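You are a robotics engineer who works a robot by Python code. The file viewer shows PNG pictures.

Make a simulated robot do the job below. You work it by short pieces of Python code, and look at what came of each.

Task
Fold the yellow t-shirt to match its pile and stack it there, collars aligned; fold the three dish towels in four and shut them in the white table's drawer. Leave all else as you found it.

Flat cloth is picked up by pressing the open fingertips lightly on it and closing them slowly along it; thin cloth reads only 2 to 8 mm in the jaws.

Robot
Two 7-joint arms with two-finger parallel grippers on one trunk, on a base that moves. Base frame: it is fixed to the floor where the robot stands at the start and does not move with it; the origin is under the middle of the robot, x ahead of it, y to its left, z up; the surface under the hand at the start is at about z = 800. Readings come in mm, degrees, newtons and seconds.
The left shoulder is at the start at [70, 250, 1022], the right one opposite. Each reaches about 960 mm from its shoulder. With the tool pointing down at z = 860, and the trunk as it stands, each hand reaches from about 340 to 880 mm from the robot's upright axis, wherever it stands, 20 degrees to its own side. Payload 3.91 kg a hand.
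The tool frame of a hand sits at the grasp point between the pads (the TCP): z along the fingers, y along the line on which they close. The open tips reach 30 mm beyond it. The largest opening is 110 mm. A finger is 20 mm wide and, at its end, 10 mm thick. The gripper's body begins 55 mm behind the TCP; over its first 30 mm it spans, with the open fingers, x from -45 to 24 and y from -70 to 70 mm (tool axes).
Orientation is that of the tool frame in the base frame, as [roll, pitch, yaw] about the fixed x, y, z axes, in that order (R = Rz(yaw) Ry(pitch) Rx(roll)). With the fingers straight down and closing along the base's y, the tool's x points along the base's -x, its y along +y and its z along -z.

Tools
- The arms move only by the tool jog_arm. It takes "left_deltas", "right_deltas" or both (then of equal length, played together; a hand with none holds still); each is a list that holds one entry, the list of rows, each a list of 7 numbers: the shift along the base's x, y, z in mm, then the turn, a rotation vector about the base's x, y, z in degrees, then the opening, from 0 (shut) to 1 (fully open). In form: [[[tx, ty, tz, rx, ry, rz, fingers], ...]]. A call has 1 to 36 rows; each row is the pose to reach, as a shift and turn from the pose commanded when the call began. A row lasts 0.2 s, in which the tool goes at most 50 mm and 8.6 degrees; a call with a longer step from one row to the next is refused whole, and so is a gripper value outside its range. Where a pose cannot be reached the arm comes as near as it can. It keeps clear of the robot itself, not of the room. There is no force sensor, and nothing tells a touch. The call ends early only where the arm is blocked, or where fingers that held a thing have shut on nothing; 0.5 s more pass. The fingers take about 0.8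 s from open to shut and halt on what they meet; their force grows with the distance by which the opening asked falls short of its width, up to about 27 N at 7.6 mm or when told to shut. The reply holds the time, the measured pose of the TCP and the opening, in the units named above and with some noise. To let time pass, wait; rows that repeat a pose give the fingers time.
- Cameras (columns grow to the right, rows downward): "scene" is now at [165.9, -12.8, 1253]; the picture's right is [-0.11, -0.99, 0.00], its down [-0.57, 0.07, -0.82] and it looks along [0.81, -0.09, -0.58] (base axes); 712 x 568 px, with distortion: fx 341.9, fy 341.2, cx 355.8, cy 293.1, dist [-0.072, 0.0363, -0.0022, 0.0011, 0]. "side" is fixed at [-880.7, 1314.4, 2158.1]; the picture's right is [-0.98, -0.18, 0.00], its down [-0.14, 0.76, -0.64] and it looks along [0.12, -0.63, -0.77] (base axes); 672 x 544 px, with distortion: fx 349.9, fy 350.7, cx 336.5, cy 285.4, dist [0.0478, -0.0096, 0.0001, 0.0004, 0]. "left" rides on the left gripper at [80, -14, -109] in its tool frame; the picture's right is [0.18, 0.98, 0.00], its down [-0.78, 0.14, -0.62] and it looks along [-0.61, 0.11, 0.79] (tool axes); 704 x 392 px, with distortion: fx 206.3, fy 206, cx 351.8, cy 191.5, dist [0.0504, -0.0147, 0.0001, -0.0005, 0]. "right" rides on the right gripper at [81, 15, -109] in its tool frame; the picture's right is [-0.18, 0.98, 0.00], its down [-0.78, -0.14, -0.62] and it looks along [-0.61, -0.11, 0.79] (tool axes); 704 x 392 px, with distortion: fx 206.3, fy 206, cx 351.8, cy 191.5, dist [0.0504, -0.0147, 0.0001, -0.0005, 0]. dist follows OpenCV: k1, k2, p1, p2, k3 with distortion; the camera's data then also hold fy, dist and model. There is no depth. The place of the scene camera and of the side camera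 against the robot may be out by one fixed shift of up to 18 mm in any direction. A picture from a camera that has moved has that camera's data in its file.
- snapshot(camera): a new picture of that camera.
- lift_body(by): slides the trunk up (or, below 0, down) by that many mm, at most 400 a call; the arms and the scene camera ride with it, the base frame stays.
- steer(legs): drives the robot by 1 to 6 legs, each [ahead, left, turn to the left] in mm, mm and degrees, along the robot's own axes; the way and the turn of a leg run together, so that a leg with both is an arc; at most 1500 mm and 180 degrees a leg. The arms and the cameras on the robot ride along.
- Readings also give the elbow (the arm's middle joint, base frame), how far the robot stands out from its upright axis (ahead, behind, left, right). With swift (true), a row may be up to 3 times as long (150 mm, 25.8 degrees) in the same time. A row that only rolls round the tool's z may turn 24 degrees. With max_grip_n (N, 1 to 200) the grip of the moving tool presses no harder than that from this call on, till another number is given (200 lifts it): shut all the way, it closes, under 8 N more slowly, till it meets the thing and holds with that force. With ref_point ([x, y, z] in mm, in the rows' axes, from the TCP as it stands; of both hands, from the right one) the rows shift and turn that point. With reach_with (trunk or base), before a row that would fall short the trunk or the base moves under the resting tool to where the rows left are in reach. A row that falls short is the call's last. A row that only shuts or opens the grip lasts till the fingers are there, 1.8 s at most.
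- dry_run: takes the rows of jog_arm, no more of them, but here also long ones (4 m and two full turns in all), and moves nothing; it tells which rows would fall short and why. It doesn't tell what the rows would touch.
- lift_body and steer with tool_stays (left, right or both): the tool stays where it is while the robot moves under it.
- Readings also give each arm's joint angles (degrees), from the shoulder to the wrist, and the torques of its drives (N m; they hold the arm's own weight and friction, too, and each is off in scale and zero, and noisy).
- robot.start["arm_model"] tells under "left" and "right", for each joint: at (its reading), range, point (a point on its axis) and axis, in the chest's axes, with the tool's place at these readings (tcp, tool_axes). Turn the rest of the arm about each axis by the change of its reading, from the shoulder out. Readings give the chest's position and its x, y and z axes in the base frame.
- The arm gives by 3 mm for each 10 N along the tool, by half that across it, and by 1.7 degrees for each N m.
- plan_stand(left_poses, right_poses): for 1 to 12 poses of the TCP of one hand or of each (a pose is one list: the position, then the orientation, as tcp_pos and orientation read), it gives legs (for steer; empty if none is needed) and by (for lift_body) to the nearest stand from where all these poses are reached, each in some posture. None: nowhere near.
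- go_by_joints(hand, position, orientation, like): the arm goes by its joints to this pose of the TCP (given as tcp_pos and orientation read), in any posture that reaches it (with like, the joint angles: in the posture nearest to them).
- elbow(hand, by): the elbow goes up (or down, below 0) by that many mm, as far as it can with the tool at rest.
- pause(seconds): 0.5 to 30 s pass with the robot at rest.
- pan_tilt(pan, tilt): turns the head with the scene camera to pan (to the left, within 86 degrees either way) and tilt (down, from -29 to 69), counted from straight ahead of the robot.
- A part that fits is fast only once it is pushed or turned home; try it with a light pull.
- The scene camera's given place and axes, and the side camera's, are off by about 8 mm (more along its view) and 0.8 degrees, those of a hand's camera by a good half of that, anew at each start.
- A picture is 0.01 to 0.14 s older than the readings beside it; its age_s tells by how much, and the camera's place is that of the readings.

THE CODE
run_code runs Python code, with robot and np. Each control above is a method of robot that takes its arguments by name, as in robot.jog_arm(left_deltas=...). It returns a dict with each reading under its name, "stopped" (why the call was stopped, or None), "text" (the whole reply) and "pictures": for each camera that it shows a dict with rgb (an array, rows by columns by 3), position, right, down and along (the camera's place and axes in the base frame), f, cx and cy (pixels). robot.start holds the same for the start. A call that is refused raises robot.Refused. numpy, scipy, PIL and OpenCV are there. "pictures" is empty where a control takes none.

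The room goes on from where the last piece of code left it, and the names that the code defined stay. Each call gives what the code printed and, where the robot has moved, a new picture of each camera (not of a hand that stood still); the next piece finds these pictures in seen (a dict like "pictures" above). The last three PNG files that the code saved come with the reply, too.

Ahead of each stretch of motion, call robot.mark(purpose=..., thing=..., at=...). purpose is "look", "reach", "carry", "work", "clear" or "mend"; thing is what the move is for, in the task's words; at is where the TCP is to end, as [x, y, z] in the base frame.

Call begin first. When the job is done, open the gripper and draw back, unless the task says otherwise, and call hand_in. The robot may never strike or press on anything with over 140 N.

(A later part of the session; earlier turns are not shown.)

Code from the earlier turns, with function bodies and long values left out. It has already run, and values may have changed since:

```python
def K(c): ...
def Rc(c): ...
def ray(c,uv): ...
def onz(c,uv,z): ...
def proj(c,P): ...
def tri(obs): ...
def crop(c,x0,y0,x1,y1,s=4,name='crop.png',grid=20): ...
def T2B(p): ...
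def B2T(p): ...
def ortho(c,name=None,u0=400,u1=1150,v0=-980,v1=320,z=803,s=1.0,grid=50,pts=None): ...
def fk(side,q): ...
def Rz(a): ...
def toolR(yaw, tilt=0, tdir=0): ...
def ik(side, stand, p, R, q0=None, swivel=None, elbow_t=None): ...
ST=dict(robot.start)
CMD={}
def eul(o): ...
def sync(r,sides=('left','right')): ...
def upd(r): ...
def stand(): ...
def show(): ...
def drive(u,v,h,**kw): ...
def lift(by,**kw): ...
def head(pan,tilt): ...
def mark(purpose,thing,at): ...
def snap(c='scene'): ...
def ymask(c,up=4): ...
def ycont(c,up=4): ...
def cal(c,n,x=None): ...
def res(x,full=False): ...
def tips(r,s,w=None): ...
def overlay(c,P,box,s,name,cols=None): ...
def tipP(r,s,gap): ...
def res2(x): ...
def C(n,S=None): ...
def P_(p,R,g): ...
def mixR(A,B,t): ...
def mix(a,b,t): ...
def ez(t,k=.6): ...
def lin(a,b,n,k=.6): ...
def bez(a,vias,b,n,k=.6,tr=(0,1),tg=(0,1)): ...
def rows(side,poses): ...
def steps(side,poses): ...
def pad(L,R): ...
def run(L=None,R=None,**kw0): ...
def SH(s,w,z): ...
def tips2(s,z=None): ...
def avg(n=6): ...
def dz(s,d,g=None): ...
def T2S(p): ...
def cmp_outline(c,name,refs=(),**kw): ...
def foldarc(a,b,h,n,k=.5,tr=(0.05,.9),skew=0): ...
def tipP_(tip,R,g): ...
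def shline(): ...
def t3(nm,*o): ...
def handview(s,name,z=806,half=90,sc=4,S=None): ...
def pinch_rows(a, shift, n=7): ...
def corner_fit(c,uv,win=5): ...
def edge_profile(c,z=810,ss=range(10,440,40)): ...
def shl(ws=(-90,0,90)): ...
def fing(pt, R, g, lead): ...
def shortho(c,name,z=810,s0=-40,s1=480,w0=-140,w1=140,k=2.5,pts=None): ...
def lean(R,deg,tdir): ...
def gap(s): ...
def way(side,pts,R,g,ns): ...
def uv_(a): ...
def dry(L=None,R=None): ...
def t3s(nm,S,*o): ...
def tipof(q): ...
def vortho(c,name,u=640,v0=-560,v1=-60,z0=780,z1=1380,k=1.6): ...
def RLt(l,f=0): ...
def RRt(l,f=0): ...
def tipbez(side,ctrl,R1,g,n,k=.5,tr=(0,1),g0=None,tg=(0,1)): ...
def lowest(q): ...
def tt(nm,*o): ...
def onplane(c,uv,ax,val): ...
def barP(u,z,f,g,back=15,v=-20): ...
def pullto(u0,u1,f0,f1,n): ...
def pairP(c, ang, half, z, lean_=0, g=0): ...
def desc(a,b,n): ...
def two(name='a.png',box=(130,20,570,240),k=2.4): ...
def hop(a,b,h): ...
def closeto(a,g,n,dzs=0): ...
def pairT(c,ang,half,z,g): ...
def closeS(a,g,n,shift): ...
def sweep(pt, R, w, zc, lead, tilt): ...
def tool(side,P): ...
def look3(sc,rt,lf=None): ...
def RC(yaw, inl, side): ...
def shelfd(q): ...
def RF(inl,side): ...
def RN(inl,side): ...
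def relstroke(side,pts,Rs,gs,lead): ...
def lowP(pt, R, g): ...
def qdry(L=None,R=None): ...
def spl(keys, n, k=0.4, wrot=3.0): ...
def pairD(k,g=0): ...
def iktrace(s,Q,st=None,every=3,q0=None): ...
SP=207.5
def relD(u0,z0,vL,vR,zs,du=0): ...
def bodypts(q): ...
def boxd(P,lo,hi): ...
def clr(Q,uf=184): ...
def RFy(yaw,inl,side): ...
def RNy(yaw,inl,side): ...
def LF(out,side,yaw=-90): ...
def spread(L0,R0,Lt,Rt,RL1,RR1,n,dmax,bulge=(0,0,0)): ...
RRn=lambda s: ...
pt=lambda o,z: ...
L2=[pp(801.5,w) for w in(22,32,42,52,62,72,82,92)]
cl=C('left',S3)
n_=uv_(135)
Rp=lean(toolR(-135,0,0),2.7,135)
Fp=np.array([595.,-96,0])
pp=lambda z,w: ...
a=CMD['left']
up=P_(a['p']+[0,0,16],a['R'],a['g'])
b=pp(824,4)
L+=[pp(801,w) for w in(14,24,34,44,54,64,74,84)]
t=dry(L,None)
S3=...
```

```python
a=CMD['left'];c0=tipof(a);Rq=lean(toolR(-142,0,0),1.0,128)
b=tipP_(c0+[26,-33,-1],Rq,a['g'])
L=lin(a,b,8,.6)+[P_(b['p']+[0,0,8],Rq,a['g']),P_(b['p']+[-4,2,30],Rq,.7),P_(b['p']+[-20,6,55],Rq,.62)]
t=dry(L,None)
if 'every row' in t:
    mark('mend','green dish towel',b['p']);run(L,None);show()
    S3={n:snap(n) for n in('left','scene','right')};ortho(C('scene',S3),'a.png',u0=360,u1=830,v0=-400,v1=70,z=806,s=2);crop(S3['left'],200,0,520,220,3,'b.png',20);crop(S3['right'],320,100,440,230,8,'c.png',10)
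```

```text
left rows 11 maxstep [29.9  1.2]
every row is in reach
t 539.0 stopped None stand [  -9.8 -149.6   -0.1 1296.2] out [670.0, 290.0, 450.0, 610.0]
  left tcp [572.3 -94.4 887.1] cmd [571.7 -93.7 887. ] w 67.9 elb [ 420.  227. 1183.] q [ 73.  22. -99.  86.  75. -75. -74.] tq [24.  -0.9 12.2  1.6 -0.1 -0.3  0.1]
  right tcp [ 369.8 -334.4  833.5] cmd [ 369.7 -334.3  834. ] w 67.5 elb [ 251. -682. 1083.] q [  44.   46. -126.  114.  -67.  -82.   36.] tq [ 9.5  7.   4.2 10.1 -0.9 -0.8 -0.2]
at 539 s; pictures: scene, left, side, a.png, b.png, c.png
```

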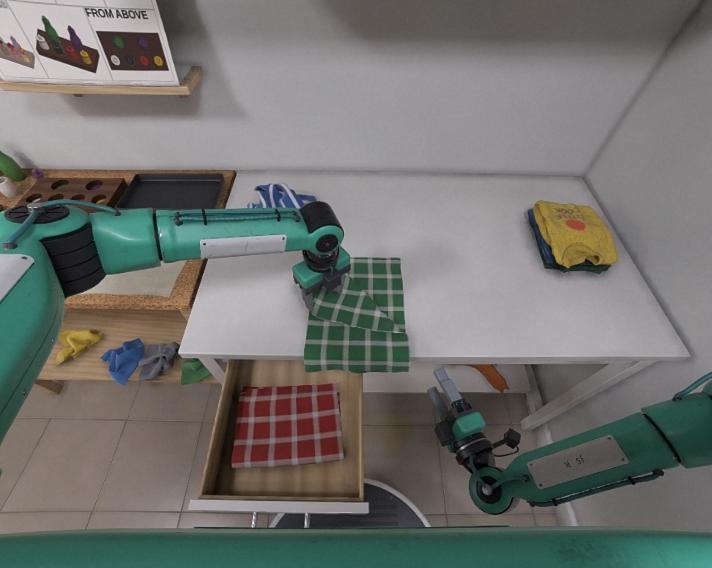

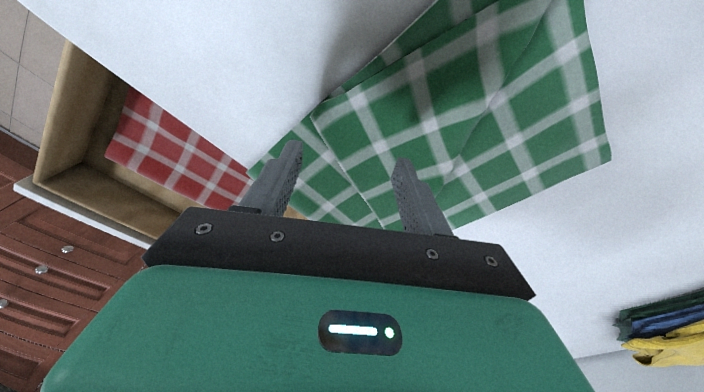

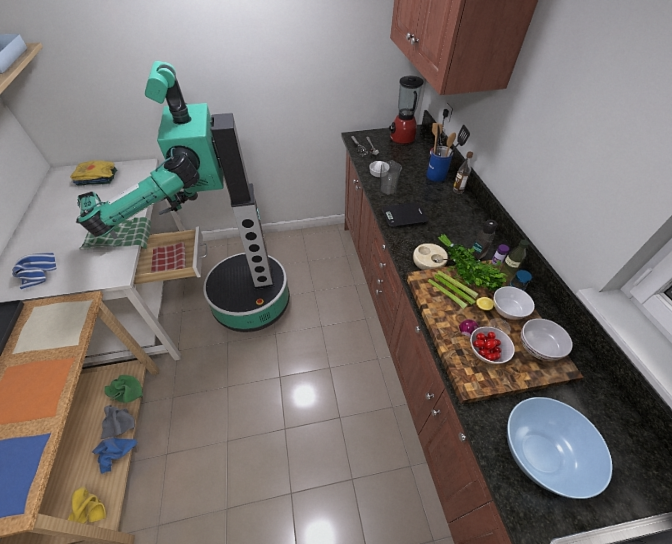

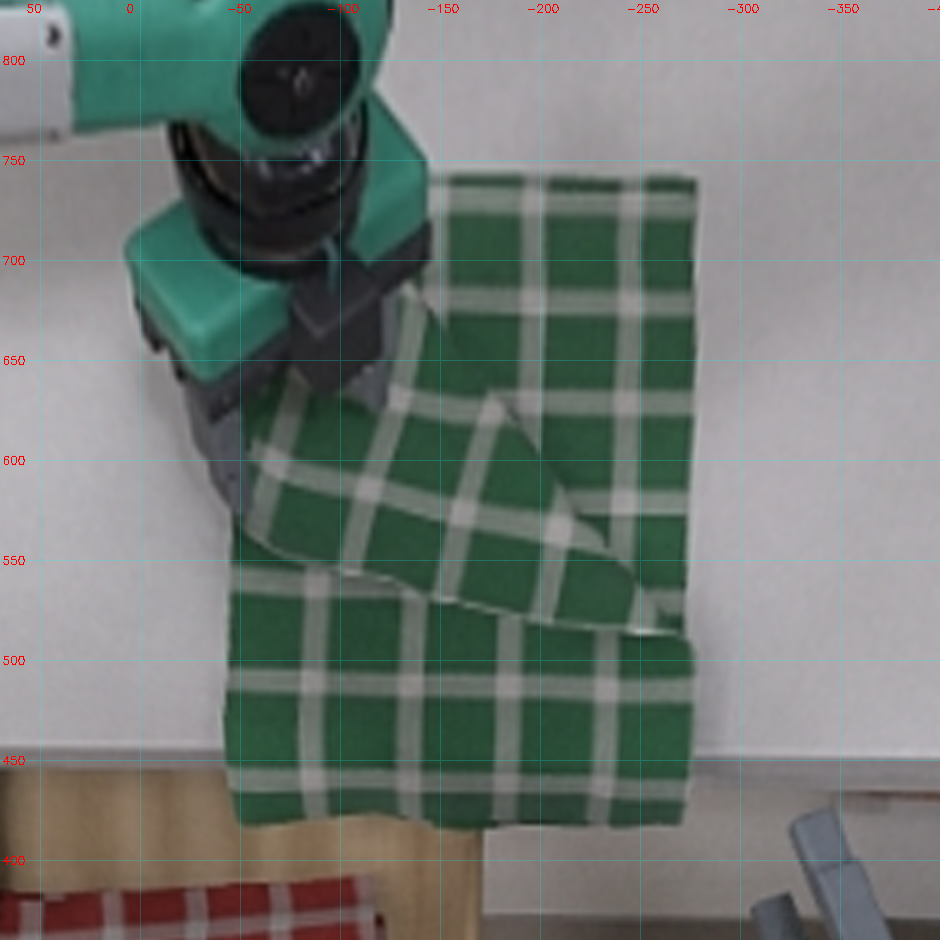

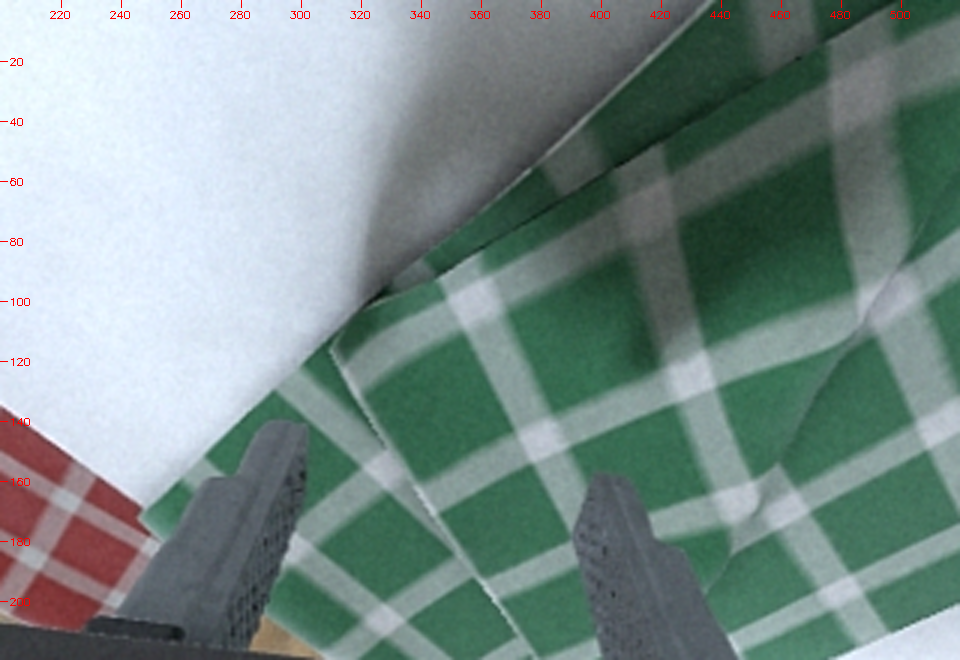

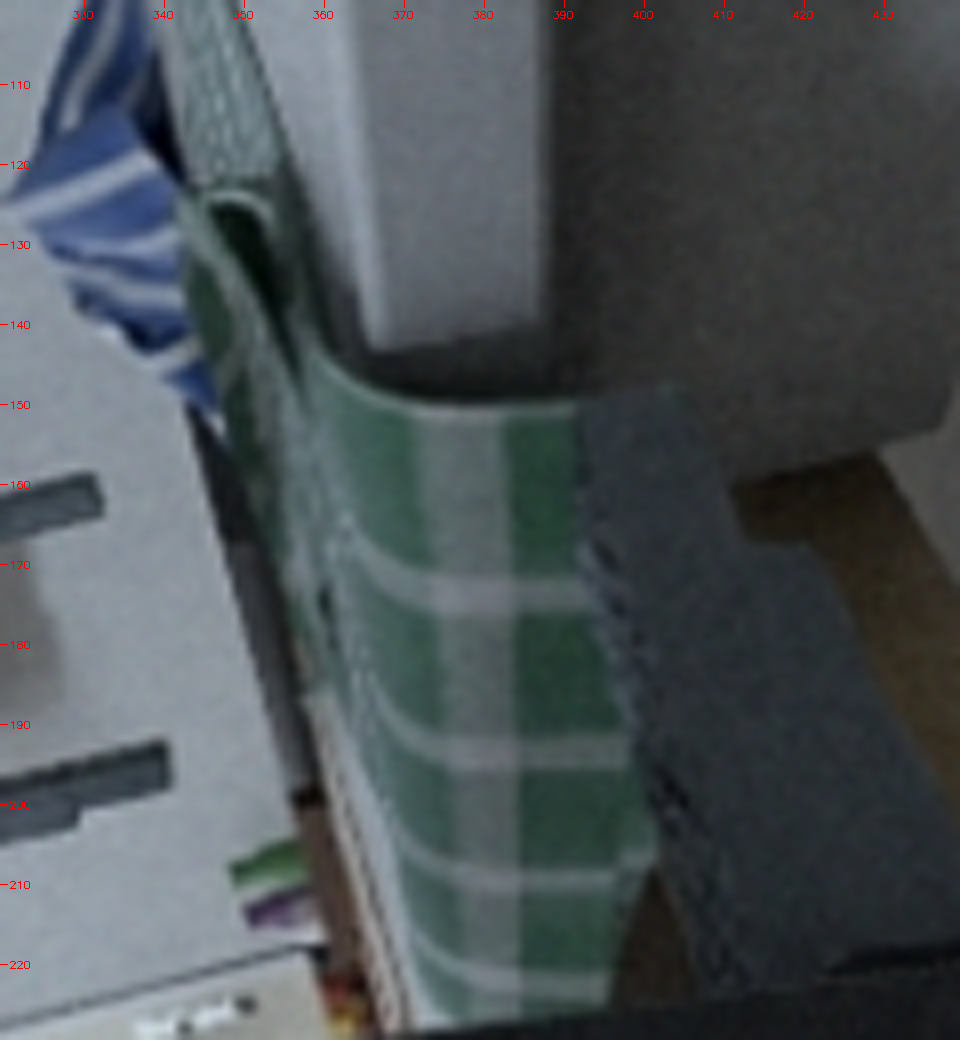

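```python
RLs=RLt(22,80);RRs=RRt(18,95)
preL=lowP((410,-50,765),RLs,.66);preR=lowP((408,-270,755),RRs,.7)
L=tipbez('left',[(500,-60,890),(410,-20,880),(402,-35,830),tipof(preL)],RLs,.66,17,.4,tr=(0,.97))
R=tipbez('right',[(402,-300,815),tipof(preR)],RRs,.7,8,.5)
R=[CMD['right']]*9+R
print([(round(tipof(q)[0]),round(lowest(q))) for q in L],clr(L),clr(R))
t=dry(L,R)
if 'every row' in t:
    mark('reach','green dish towel',L[-1]['p']);run(L,R);show()
    S={n:snap(n) for n in('scene','left','right')}
    crop(S['scene'],290,340,430,400,8,'a.png',10);crop(S['left'],280,80,400,180,9,'b.png',10);crop(S['right'],320,80,440,180,9,'c.png',10)
```

```text
[(560, 860), (546, 861), (531, 861), (514, 860), (496, 857), (479, 852), (462, 846), (447, 838), (435, 828), (425, 817), (418, 806), (414, 795), (412, 785), (412, 775), (413, 767), (414, 760), (416, 755)] {'table': np.float64(105.9), 'lw': np.float64(100.9), 'rw': np.float64(103.1), 'front': np.float64(90.6)} {'table': np.float64(121.0), 'lw': np.float64(385.5), 'rw': np.float64(77.5), 'front': np.float64(125.3)}
left rows 17 maxstep [21.7  6.1]
right rows 17 maxstep [11.   1.9]
every row is in reach
t 543.5 stopped None stand [  -9.8 -149.6   -0.1 1296.4] out [440.0, 290.0, 580.0, 540.0]
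  left tcp [389.  -38.7 806.6] cmd [388.9 -38.8 805.6] w 71.0 elb [ 150.  357. 1006.] q [ 17.  43. -88. 107. -74. -57.  26.] tq [ 8.6  6.5  6.5  7.7 -0.9 -0.5  0.1]
  right tcp [ 376.5 -279.6  790.4] cmd [ 376.2 -279.3  790.9] w 77.2 elb [ 256. -612. 1019.] q [  37.   34. -122.   97.  -76.  -90.   37.] tq [10.5  4.4  4.6  9.3 -0.9 -0.8 -0.1]
at 544 s; pictures: scene, right, left, side, a.png, b.png, c.png
```

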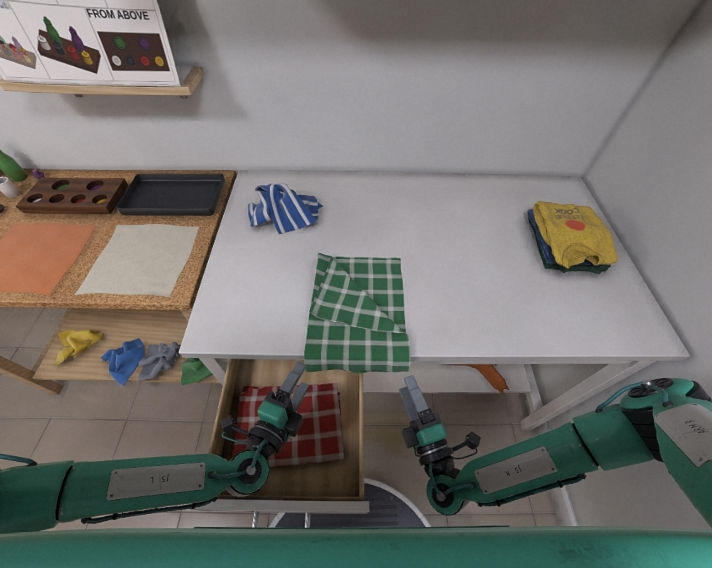

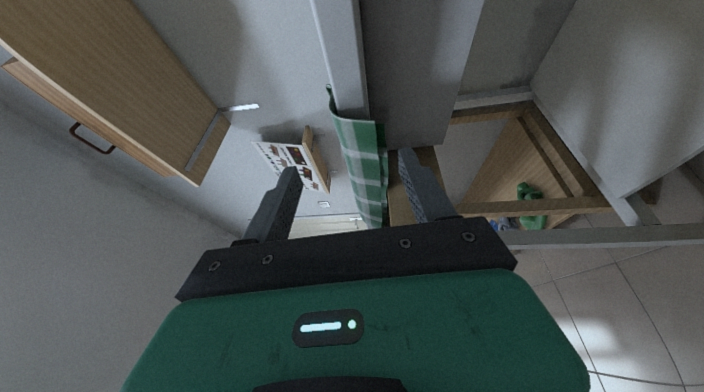

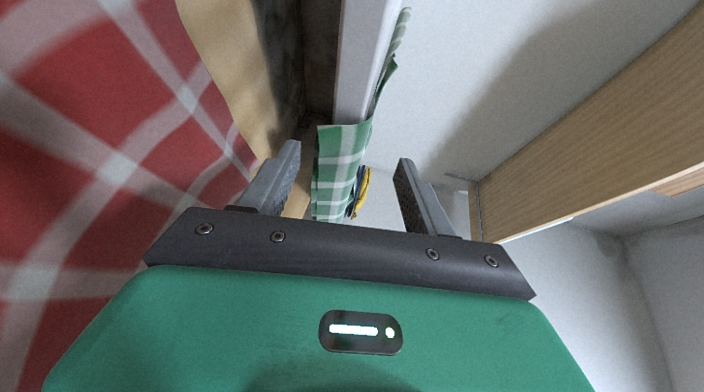

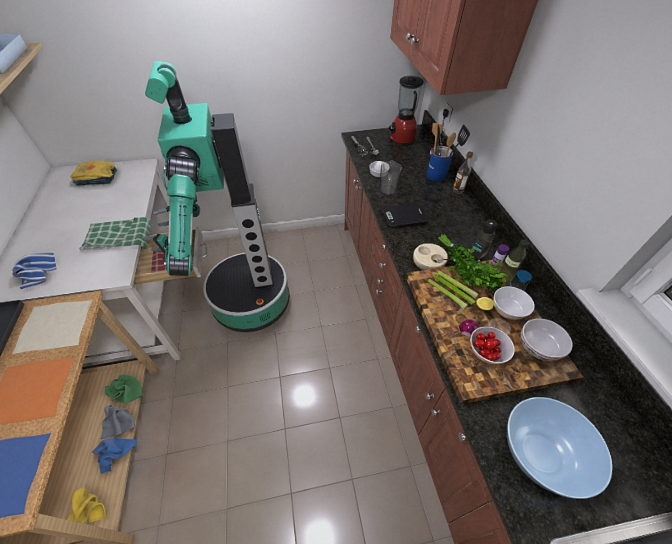

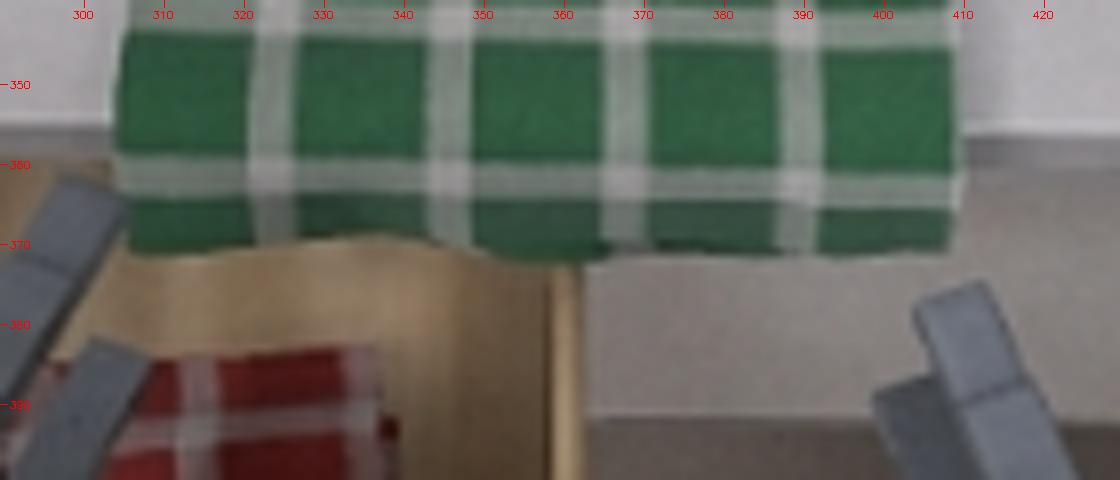

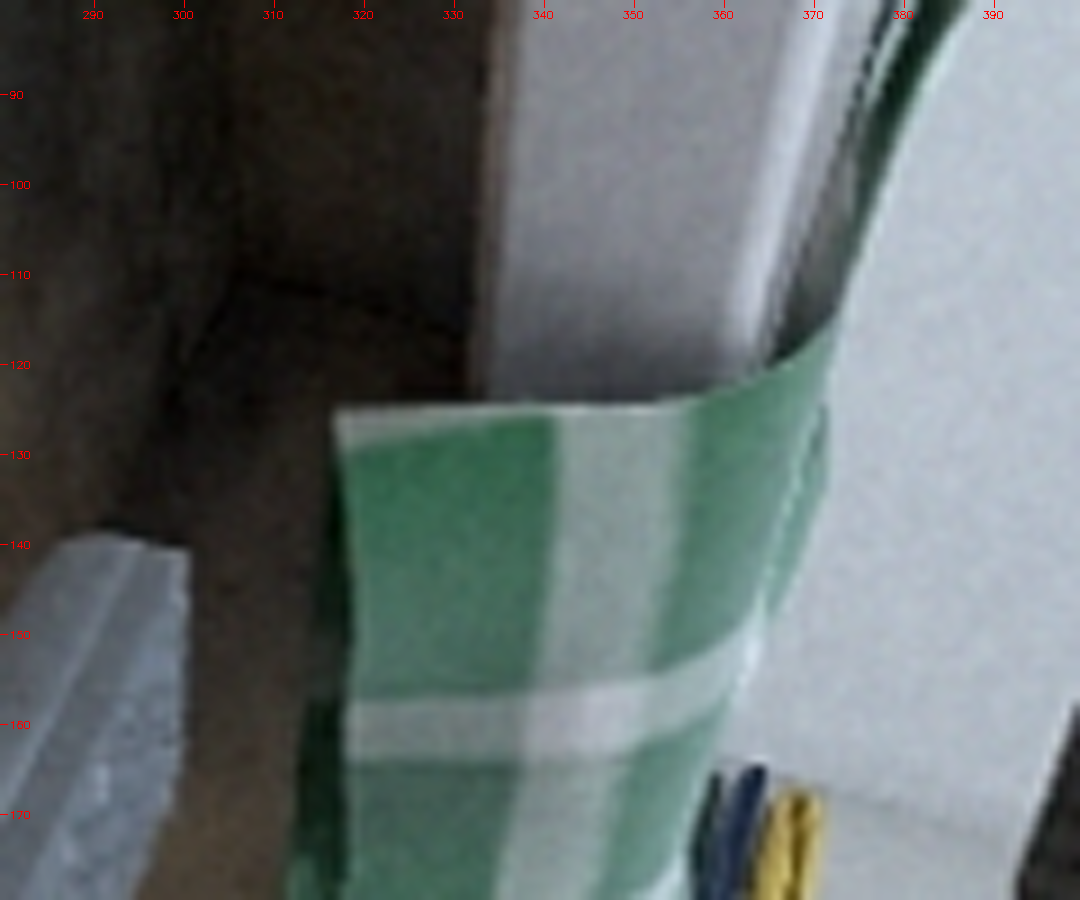

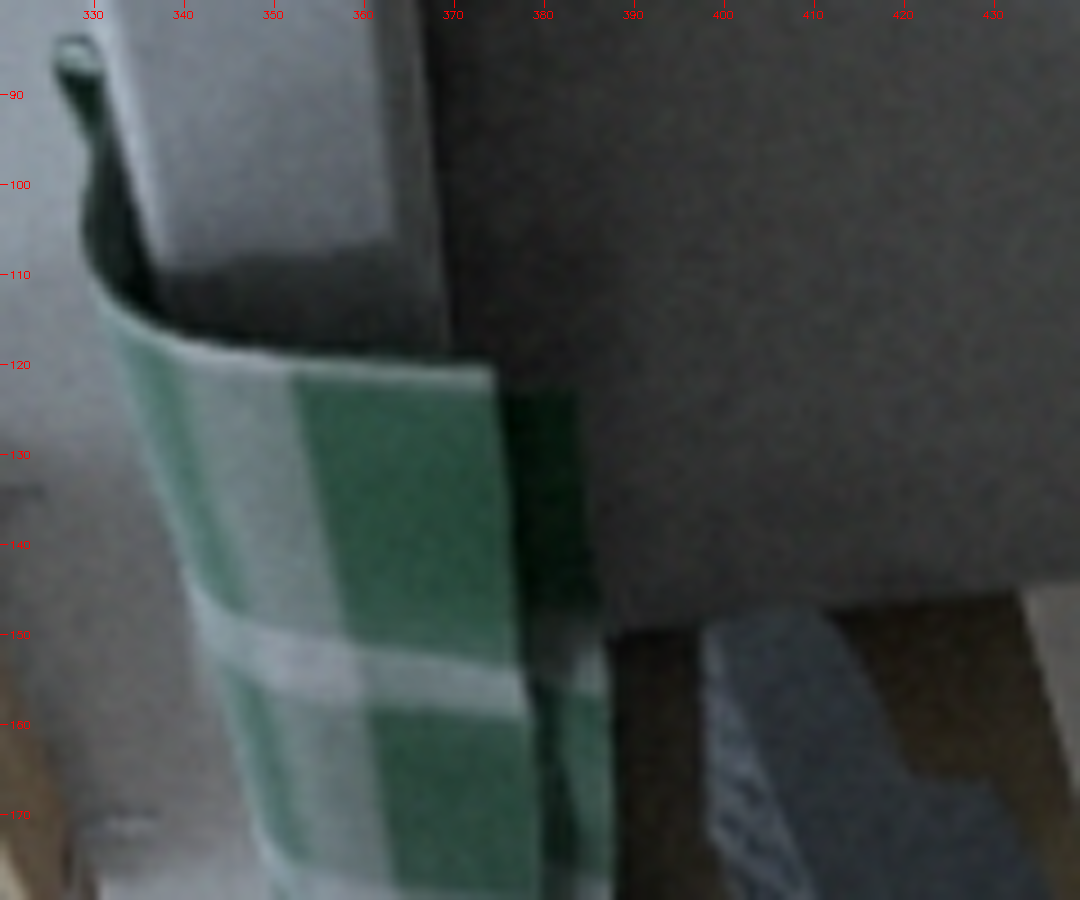

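```python
show()
t3s('Lcorner',S,('scene',(305.5,371)),('left',(316.7,125.3)))
t3s('Rtop',S,('scene',(408,370.7)),('right',(374.5,120.5)))
t3s('Lstripe',S,('scene',(324,369.5)),('left',(318,161)))
t3s('Rstripe',S,('scene',(389,371)),('right',(378,156)))
```

```text
t 543.5 stopped None stand [  -9.8 -149.6   -0.1 1296.4] out [440.0, 290.0, 580.0, 540.0]
  left tcp [389.  -38.7 806.6] cmd [388.9 -38.8 805.6] w 71.0 elb [ 150.  357. 1006.] q [ 17.  43. -88. 107. -74. -57.  26.] tq [ 8.6  6.5  6.5  7.7 -0.9 -0.5  0.1]
  right tcp [ 376.5 -279.6  790.4] cmd [ 376.2 -279.3  790.9] w 77.2 elb [ 256. -612. 1019.] q [  37.   34. -122.   97.  -76.  -90.   37.] tq [10.5  4.4  4.6  9.3 -0.9 -0.8 -0.1]
Lcorner [434.5 -42.4 768.8] [0.7 2. ]
Rtop [ 437.7 -281.1  767.4] [2.4 6.9]
Lstripe [435.3 -85.7 771.7] [0.2 0.4]
Rstripe [ 438.3 -237.2  767.4] [2.6 5.9]
at 544 s; pictures: none, as the robot has not moved
```

```python
S={n:snap(n) for n in('scene','left','right')}
crop(S['scene'],240,220,480,420,4,'a.png',20);crop(S['left'],220,40,480,260,4,'b.png',20);crop(S['right'],240,40,500,260,4,'c.png',20)
print(SP)
```

```text
207.5
at 544 s; pictures: a.png, b.png, c.png
```

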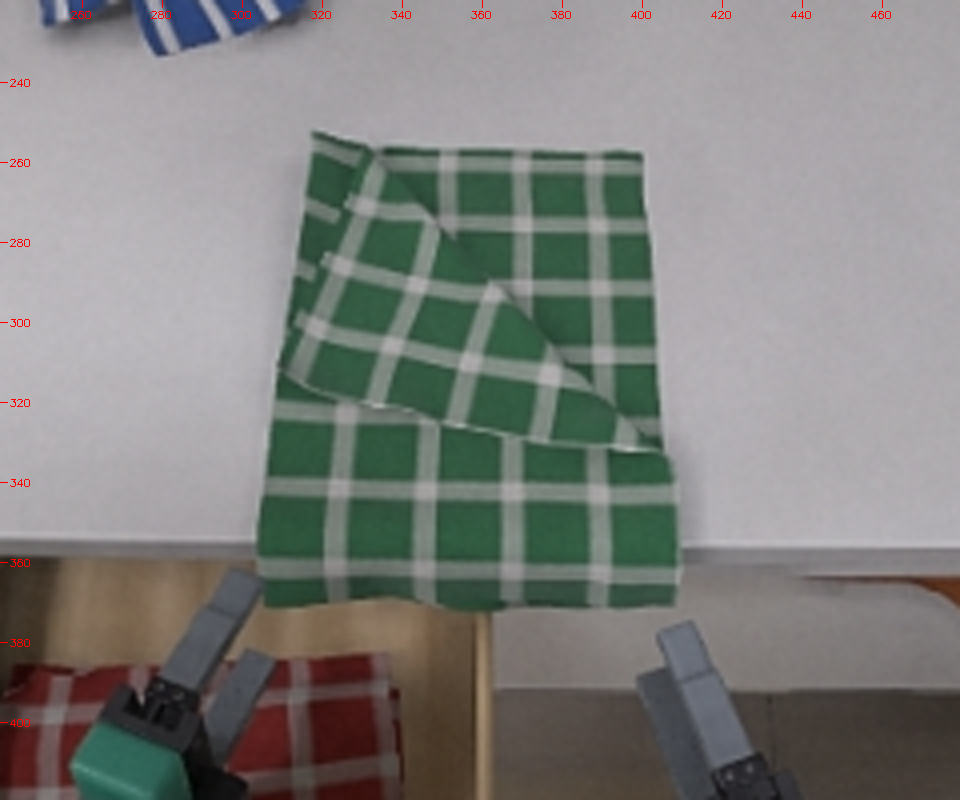

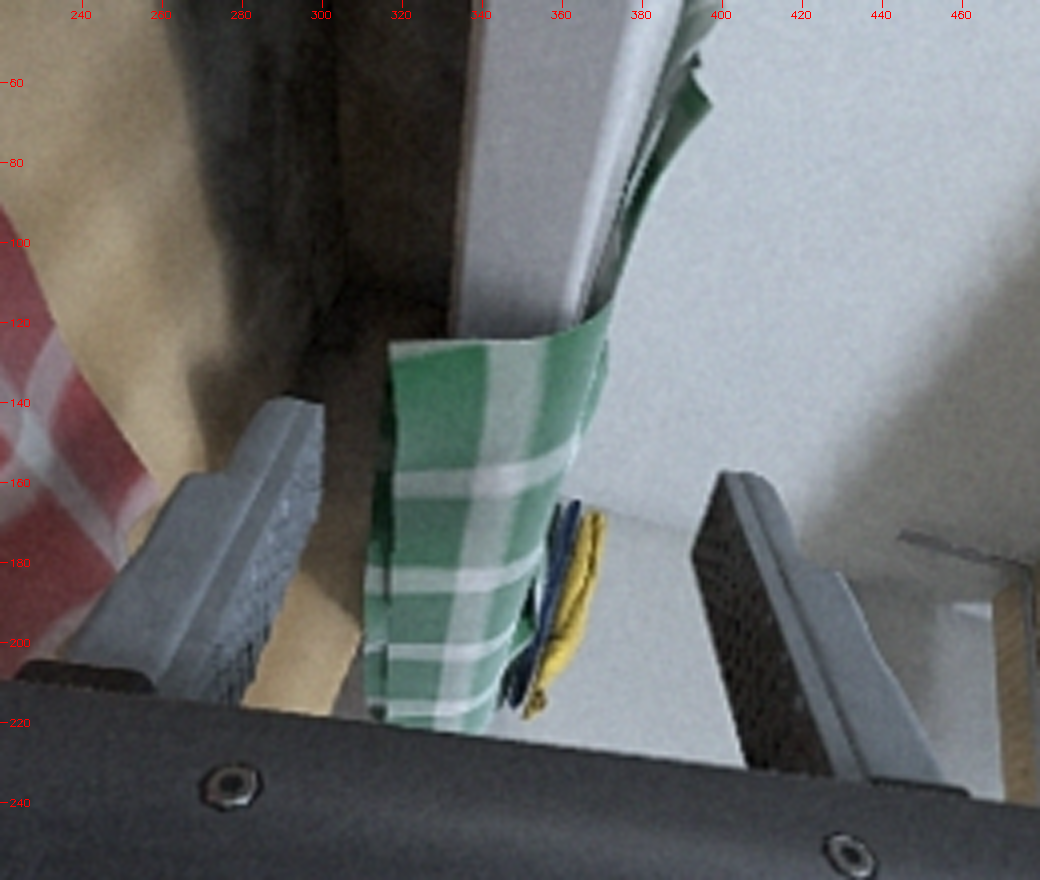

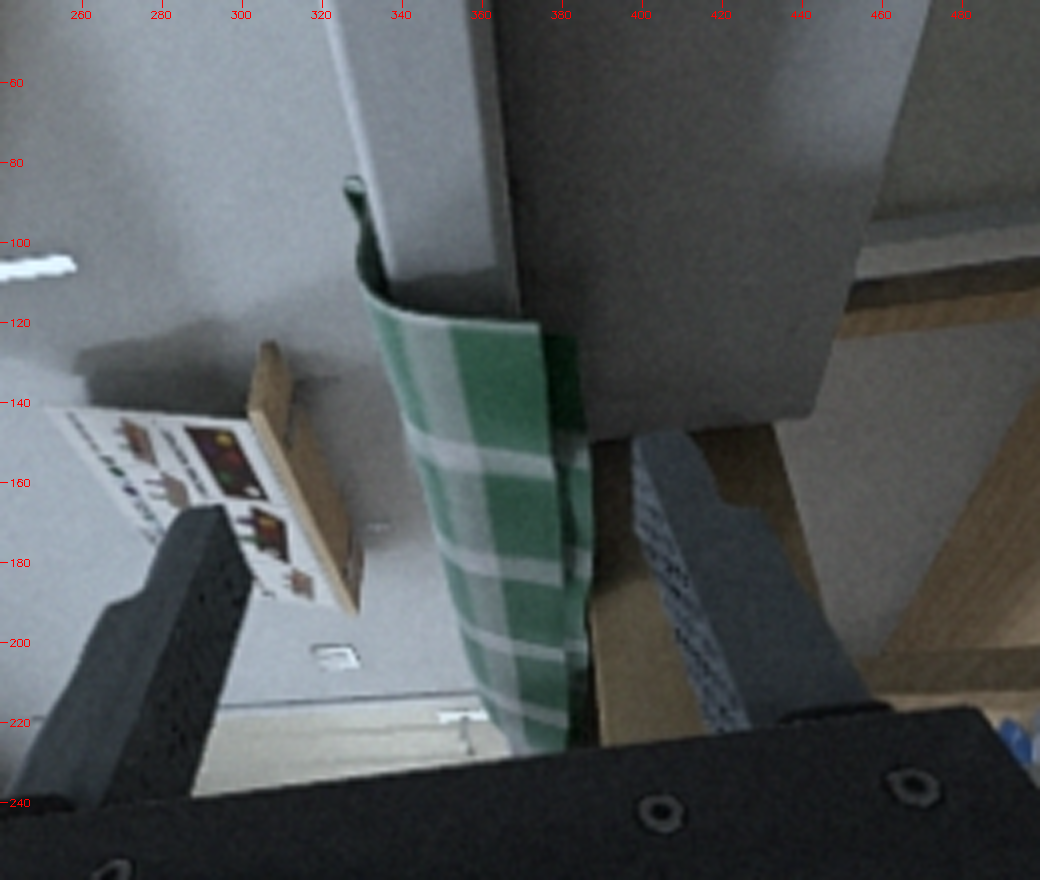

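```python
cR=C('right',S);cL=C('left',S)
for u in(432,437,442,447,452):
    print(u,'Rtop',onplane(cR,(374.5,120.5),0,u).round(1),'Rlow',onplane(cR,(384,123),0,u).round(1),'Rlow2',onplane(cR,(387,147),0,u).round(1),'L',onplane(cL,(316.7,125.3),0,u).round(1),onplane(cL,(318,161),0,u).round(1))
# table edge bottom in right cam
for uv in[(366,60),(369,110)]: print(onplane(cR,uv,0,454).round(1))
for uv in[(324,10),(337,105)]: print(onplane(cR,uv,0,454).round(1))
for uv in[(337,20),(333,115)]: print('L',onplane(cL,uv,0,453).round(1))
```

```text
432 Rtop [ 432.  -292.   769.1] Rlow [ 432.  -288.6  762. ] Rlow2 [ 432.  -262.4  760.5] L [432.  -37.8 770.6] [432.  -81.7 772.5]
437 Rtop [ 437.  -288.2  769.3] Rlow [ 437.  -284.6  761.9] Rlow2 [ 437.  -257.4  760.3] L [437.  -42.9 769. ] [437.  -88.7 771. ]
442 Rtop [ 442.  -284.3  769.5] Rlow [ 442.  -280.6  761.8] Rlow2 [ 442.  -252.4  760.2] L [442.  -48.  767.4] [442.  -95.7 769.5]
447 Rtop [ 447.  -280.4  769.7] Rlow [ 447.  -276.5  761.7] Rlow2 [ 447.  -247.5  760. ] L [447.  -53.  765.8] [ 447.  -102.7  768. ]
452 Rtop [ 452.  -276.5  769.9] Rlow [ 452.  -272.5  761.7] Rlow2 [ 452.  -242.5  759.9] L [452.  -58.1 764.2] [ 452.  -109.7  766.5]
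[ 454.  -325.5  771.8]
[ 454.  -286.3  773.7]
[ 454.  -355.8  793.1]
[ 454.  -295.1  799.9]
L [453.   21.5 774.6]
L [453.  -42.4 777.7]
at 544 s; pictures: none, as the robot has not moved
```

```python
vL,vR=-61.5,-263
pl=[(420,vL+4,760),(440,vL,756),(457,vL,757),(460,vL,763),(457,vL,768),(450,vL,773),(443,vL,780),(438,vL,788),(436,vL,797),(436,vL,799)]
pr=[(420,vR-3,751),(440,vR,749),(458,vR,750),(462,vR,757),(460,vR,763),(454,vR,769),(446,vR,775),(440,vR,783),(436,vR,792),(434,vR,801)]
gl=[.64,.63,.62,.58,.54,.5,.46,.42,.4,.4];gr=[.7,.7,.68,.64,.6,.54,.48,.44,.4,.4]
L=[lowP(p,RLs,g) for p,g in zip(pl,gl)];R=[lowP(p,RRs,g) for p,g in zip(pr,gr)]
print(clr(L),clr(R),min(bodypts(q)[:,2].min() for q in L))
print(qdry(L,R))
```

```text
{'table': np.float64(56.3), 'lw': np.float64(124.2), 'rw': np.float64(91.6), 'front': np.float64(108.3)} {'table': np.float64(67.2), 'lw': np.float64(378.5), 'rw': np.float64(70.5), 'front': np.float64(132.4)} 733.3111737462463
every row is in reach
at 544 s; pictures: scene, side
```

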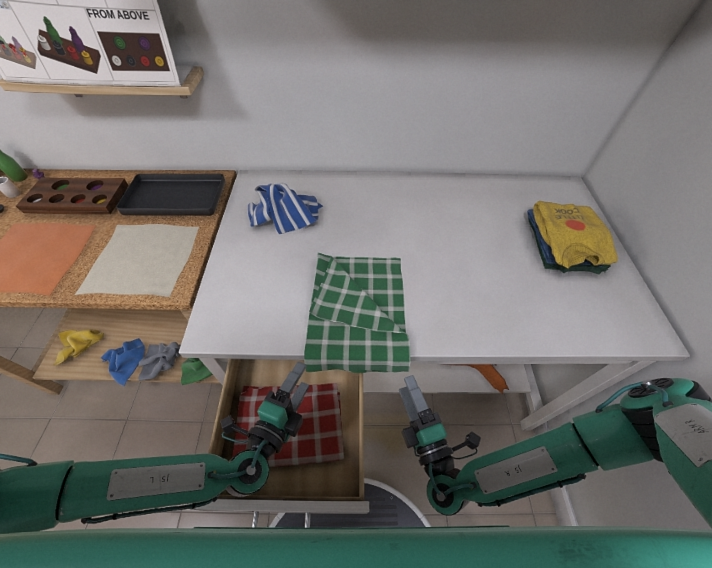

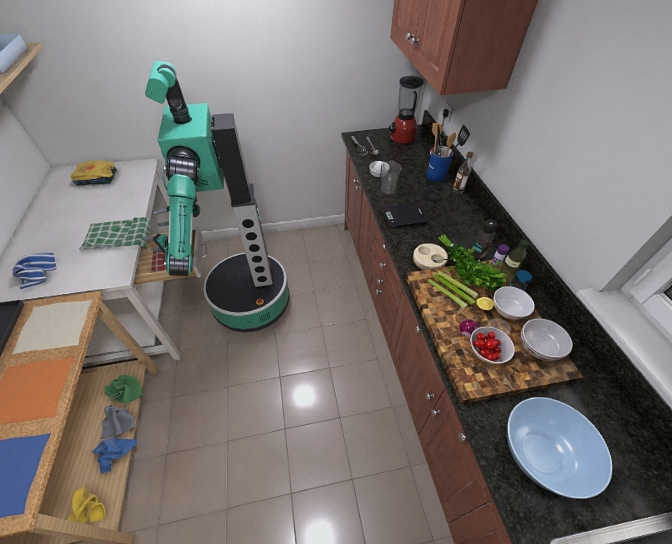

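```python
mark('reach','green dish towel',L[-1]['p'])
run(L,R);show()
S=look3((270,300,440,420),(240,60,500,260),(220,60,480,260))
```

```text
t 546.1 stopped None stand [  -9.8 -149.6   -0.1 1296. ] out [460.0, 290.0, 580.0, 550.0]
  left tcp [412.4 -49.6 826.2] cmd [412.4 -50.3 825.5] w 42.9 elb [ 164.  353. 1006.] q [ 20.  42. -87. 109. -70. -56.  23.] tq [ 8.9  5.6  7.1  7.4 -0.9 -0.4  0.1]
  right tcp [ 403.5 -273.   820.1] cmd [ 403.7 -272.3  820.4] w 44.1 elb [ 273. -617. 1036.] q [  41.   35. -121.  101.  -73.  -88.   34.] tq [11.4  4.2  5.6  9.8 -0.9 -0.7 -0.2]
at 546 s; pictures: scene, right, left, side, a.png, b.png, c.png
```

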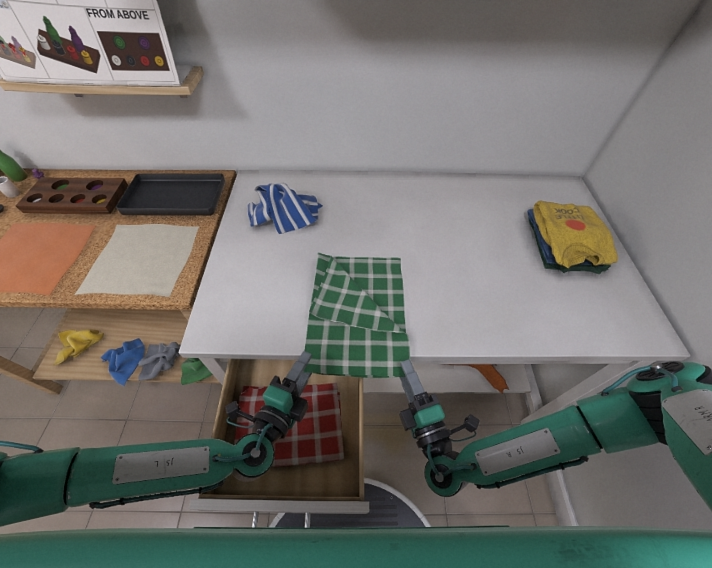

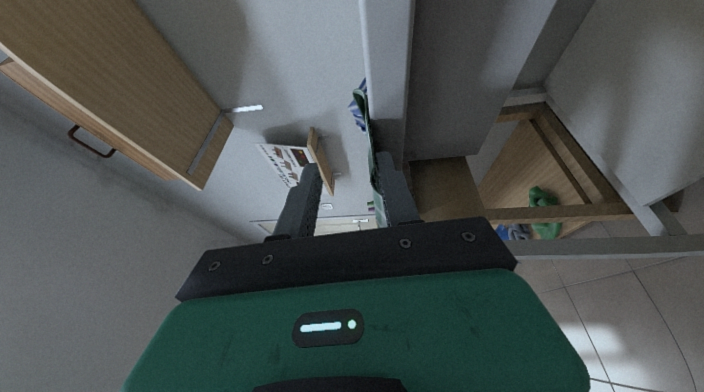

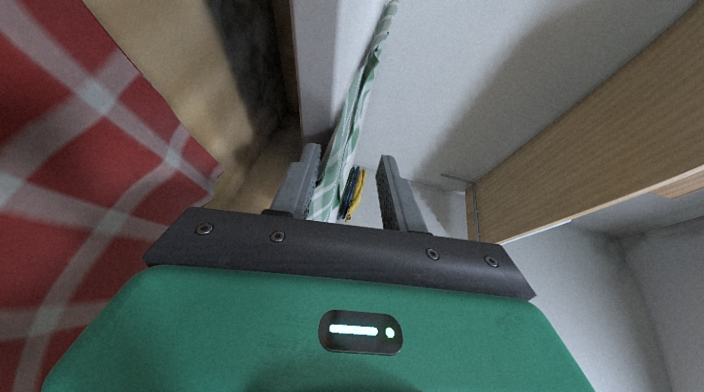

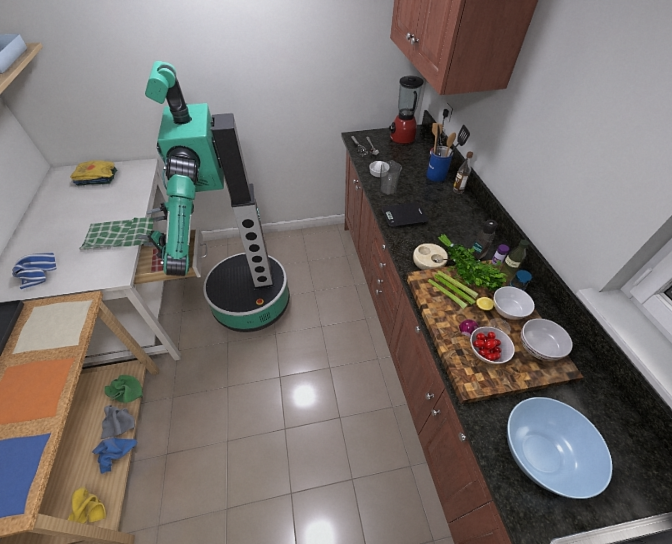

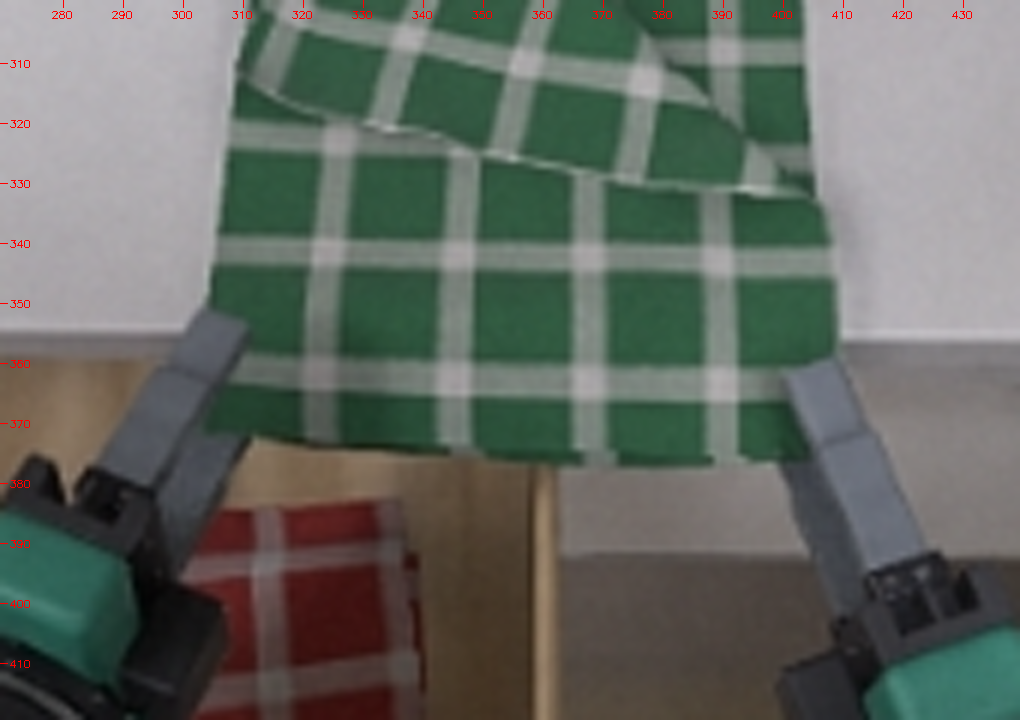

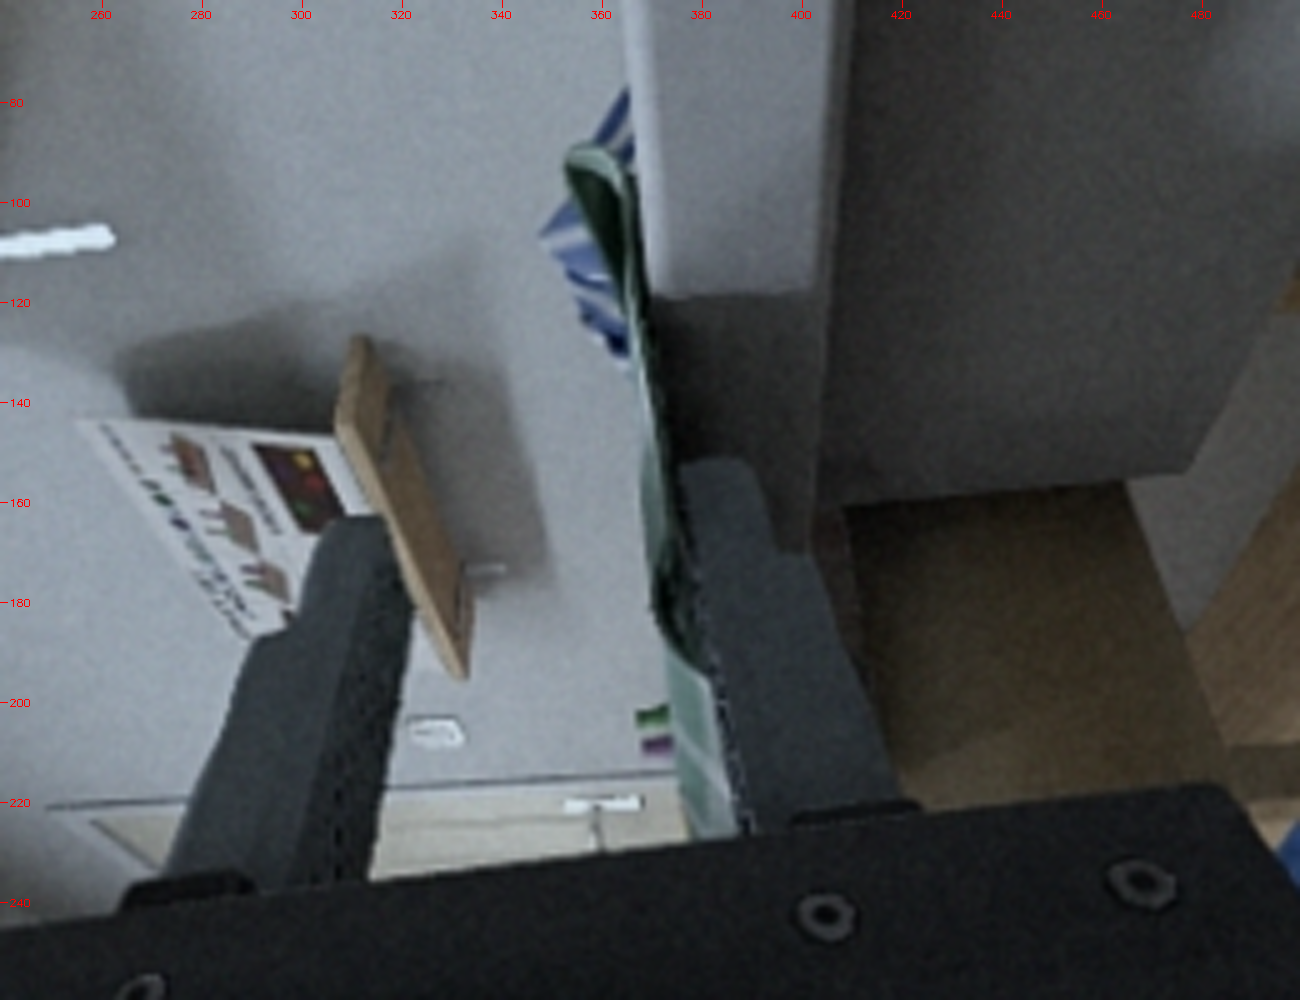

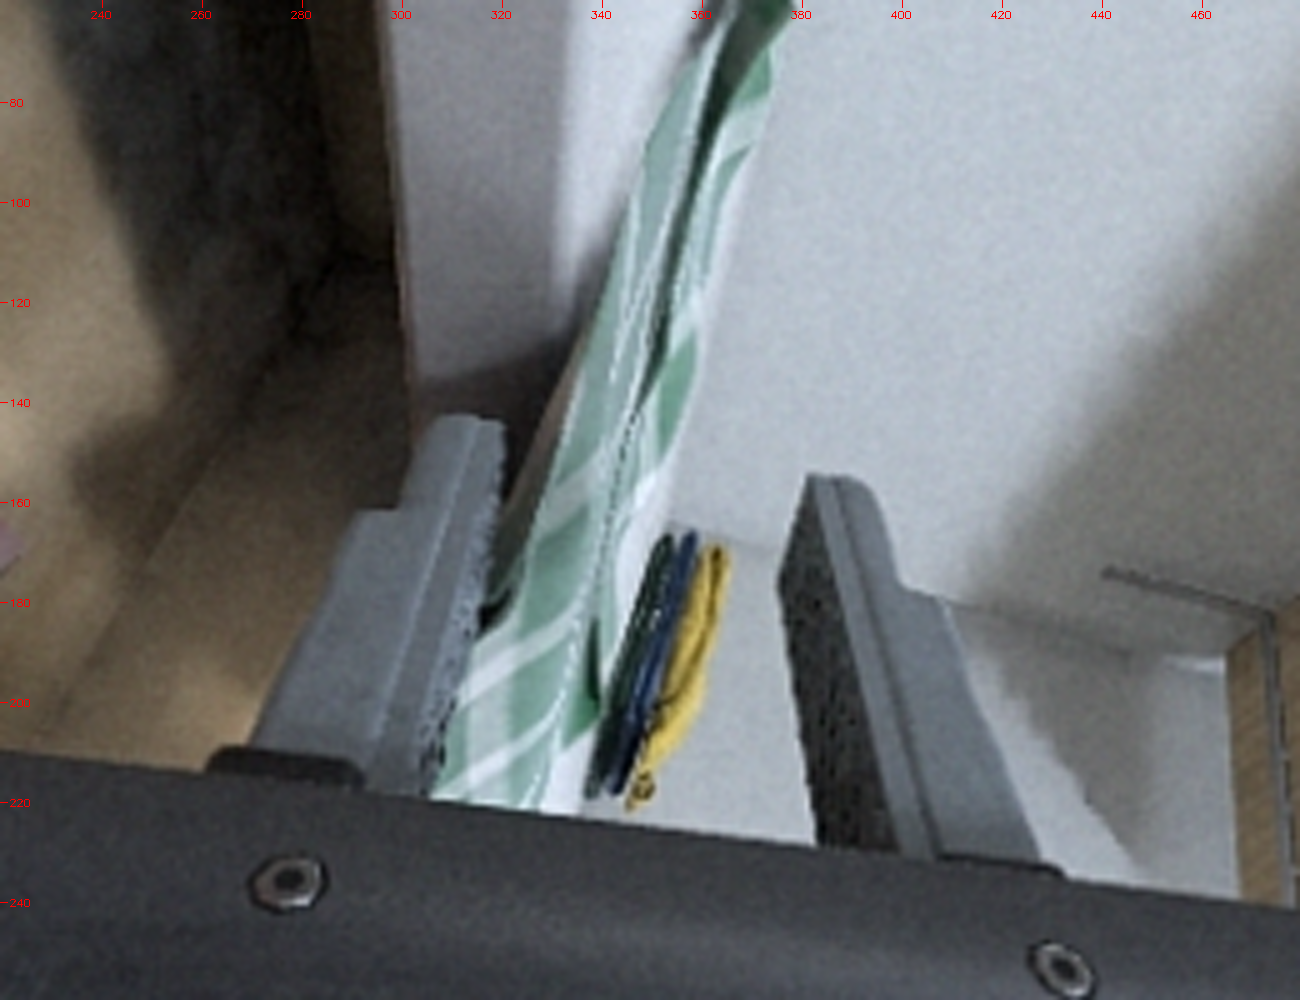

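```python
gs=[.32,.24,.16,.09,.04,0,0]
L=[lowP(pl[-1],RLs,g) for g in gs];R=[lowP(pr[-1],RRs,g) for g in gs]
mark('reach','green dish towel',L[-1]['p'])
run(L,R);show()
S=look3((270,300,440,420),(240,60,500,260),(220,60,480,260))
```

```text
t 547.8 stopped None stand [  -9.8 -149.6   -0.1 1296.7] out [450.0, 290.0, 570.0, 540.0]
  left tcp [408.7 -49.9 804.1] cmd [408.6 -50.3 803.8] w 2.7 elb [ 163.  345. 1000.] q [ 19.  41. -88. 105. -72. -56.  26.] tq [ 8.7  5.3  6.8  7.6 -1.  -0.6  0.1]
  right tcp [ 405.3 -272.4  798.2] cmd [ 405.6 -272.3  798.5] w 2.7 elb [ 269. -608. 1026.] q [  40.   33. -121.   96.  -73.  -88.   37.] tq [11.2  3.7  4.6  8.9 -0.8 -0.8 -0.1]
at 548 s; pictures: scene, right, left, side, a.png, b.png, c.png
```

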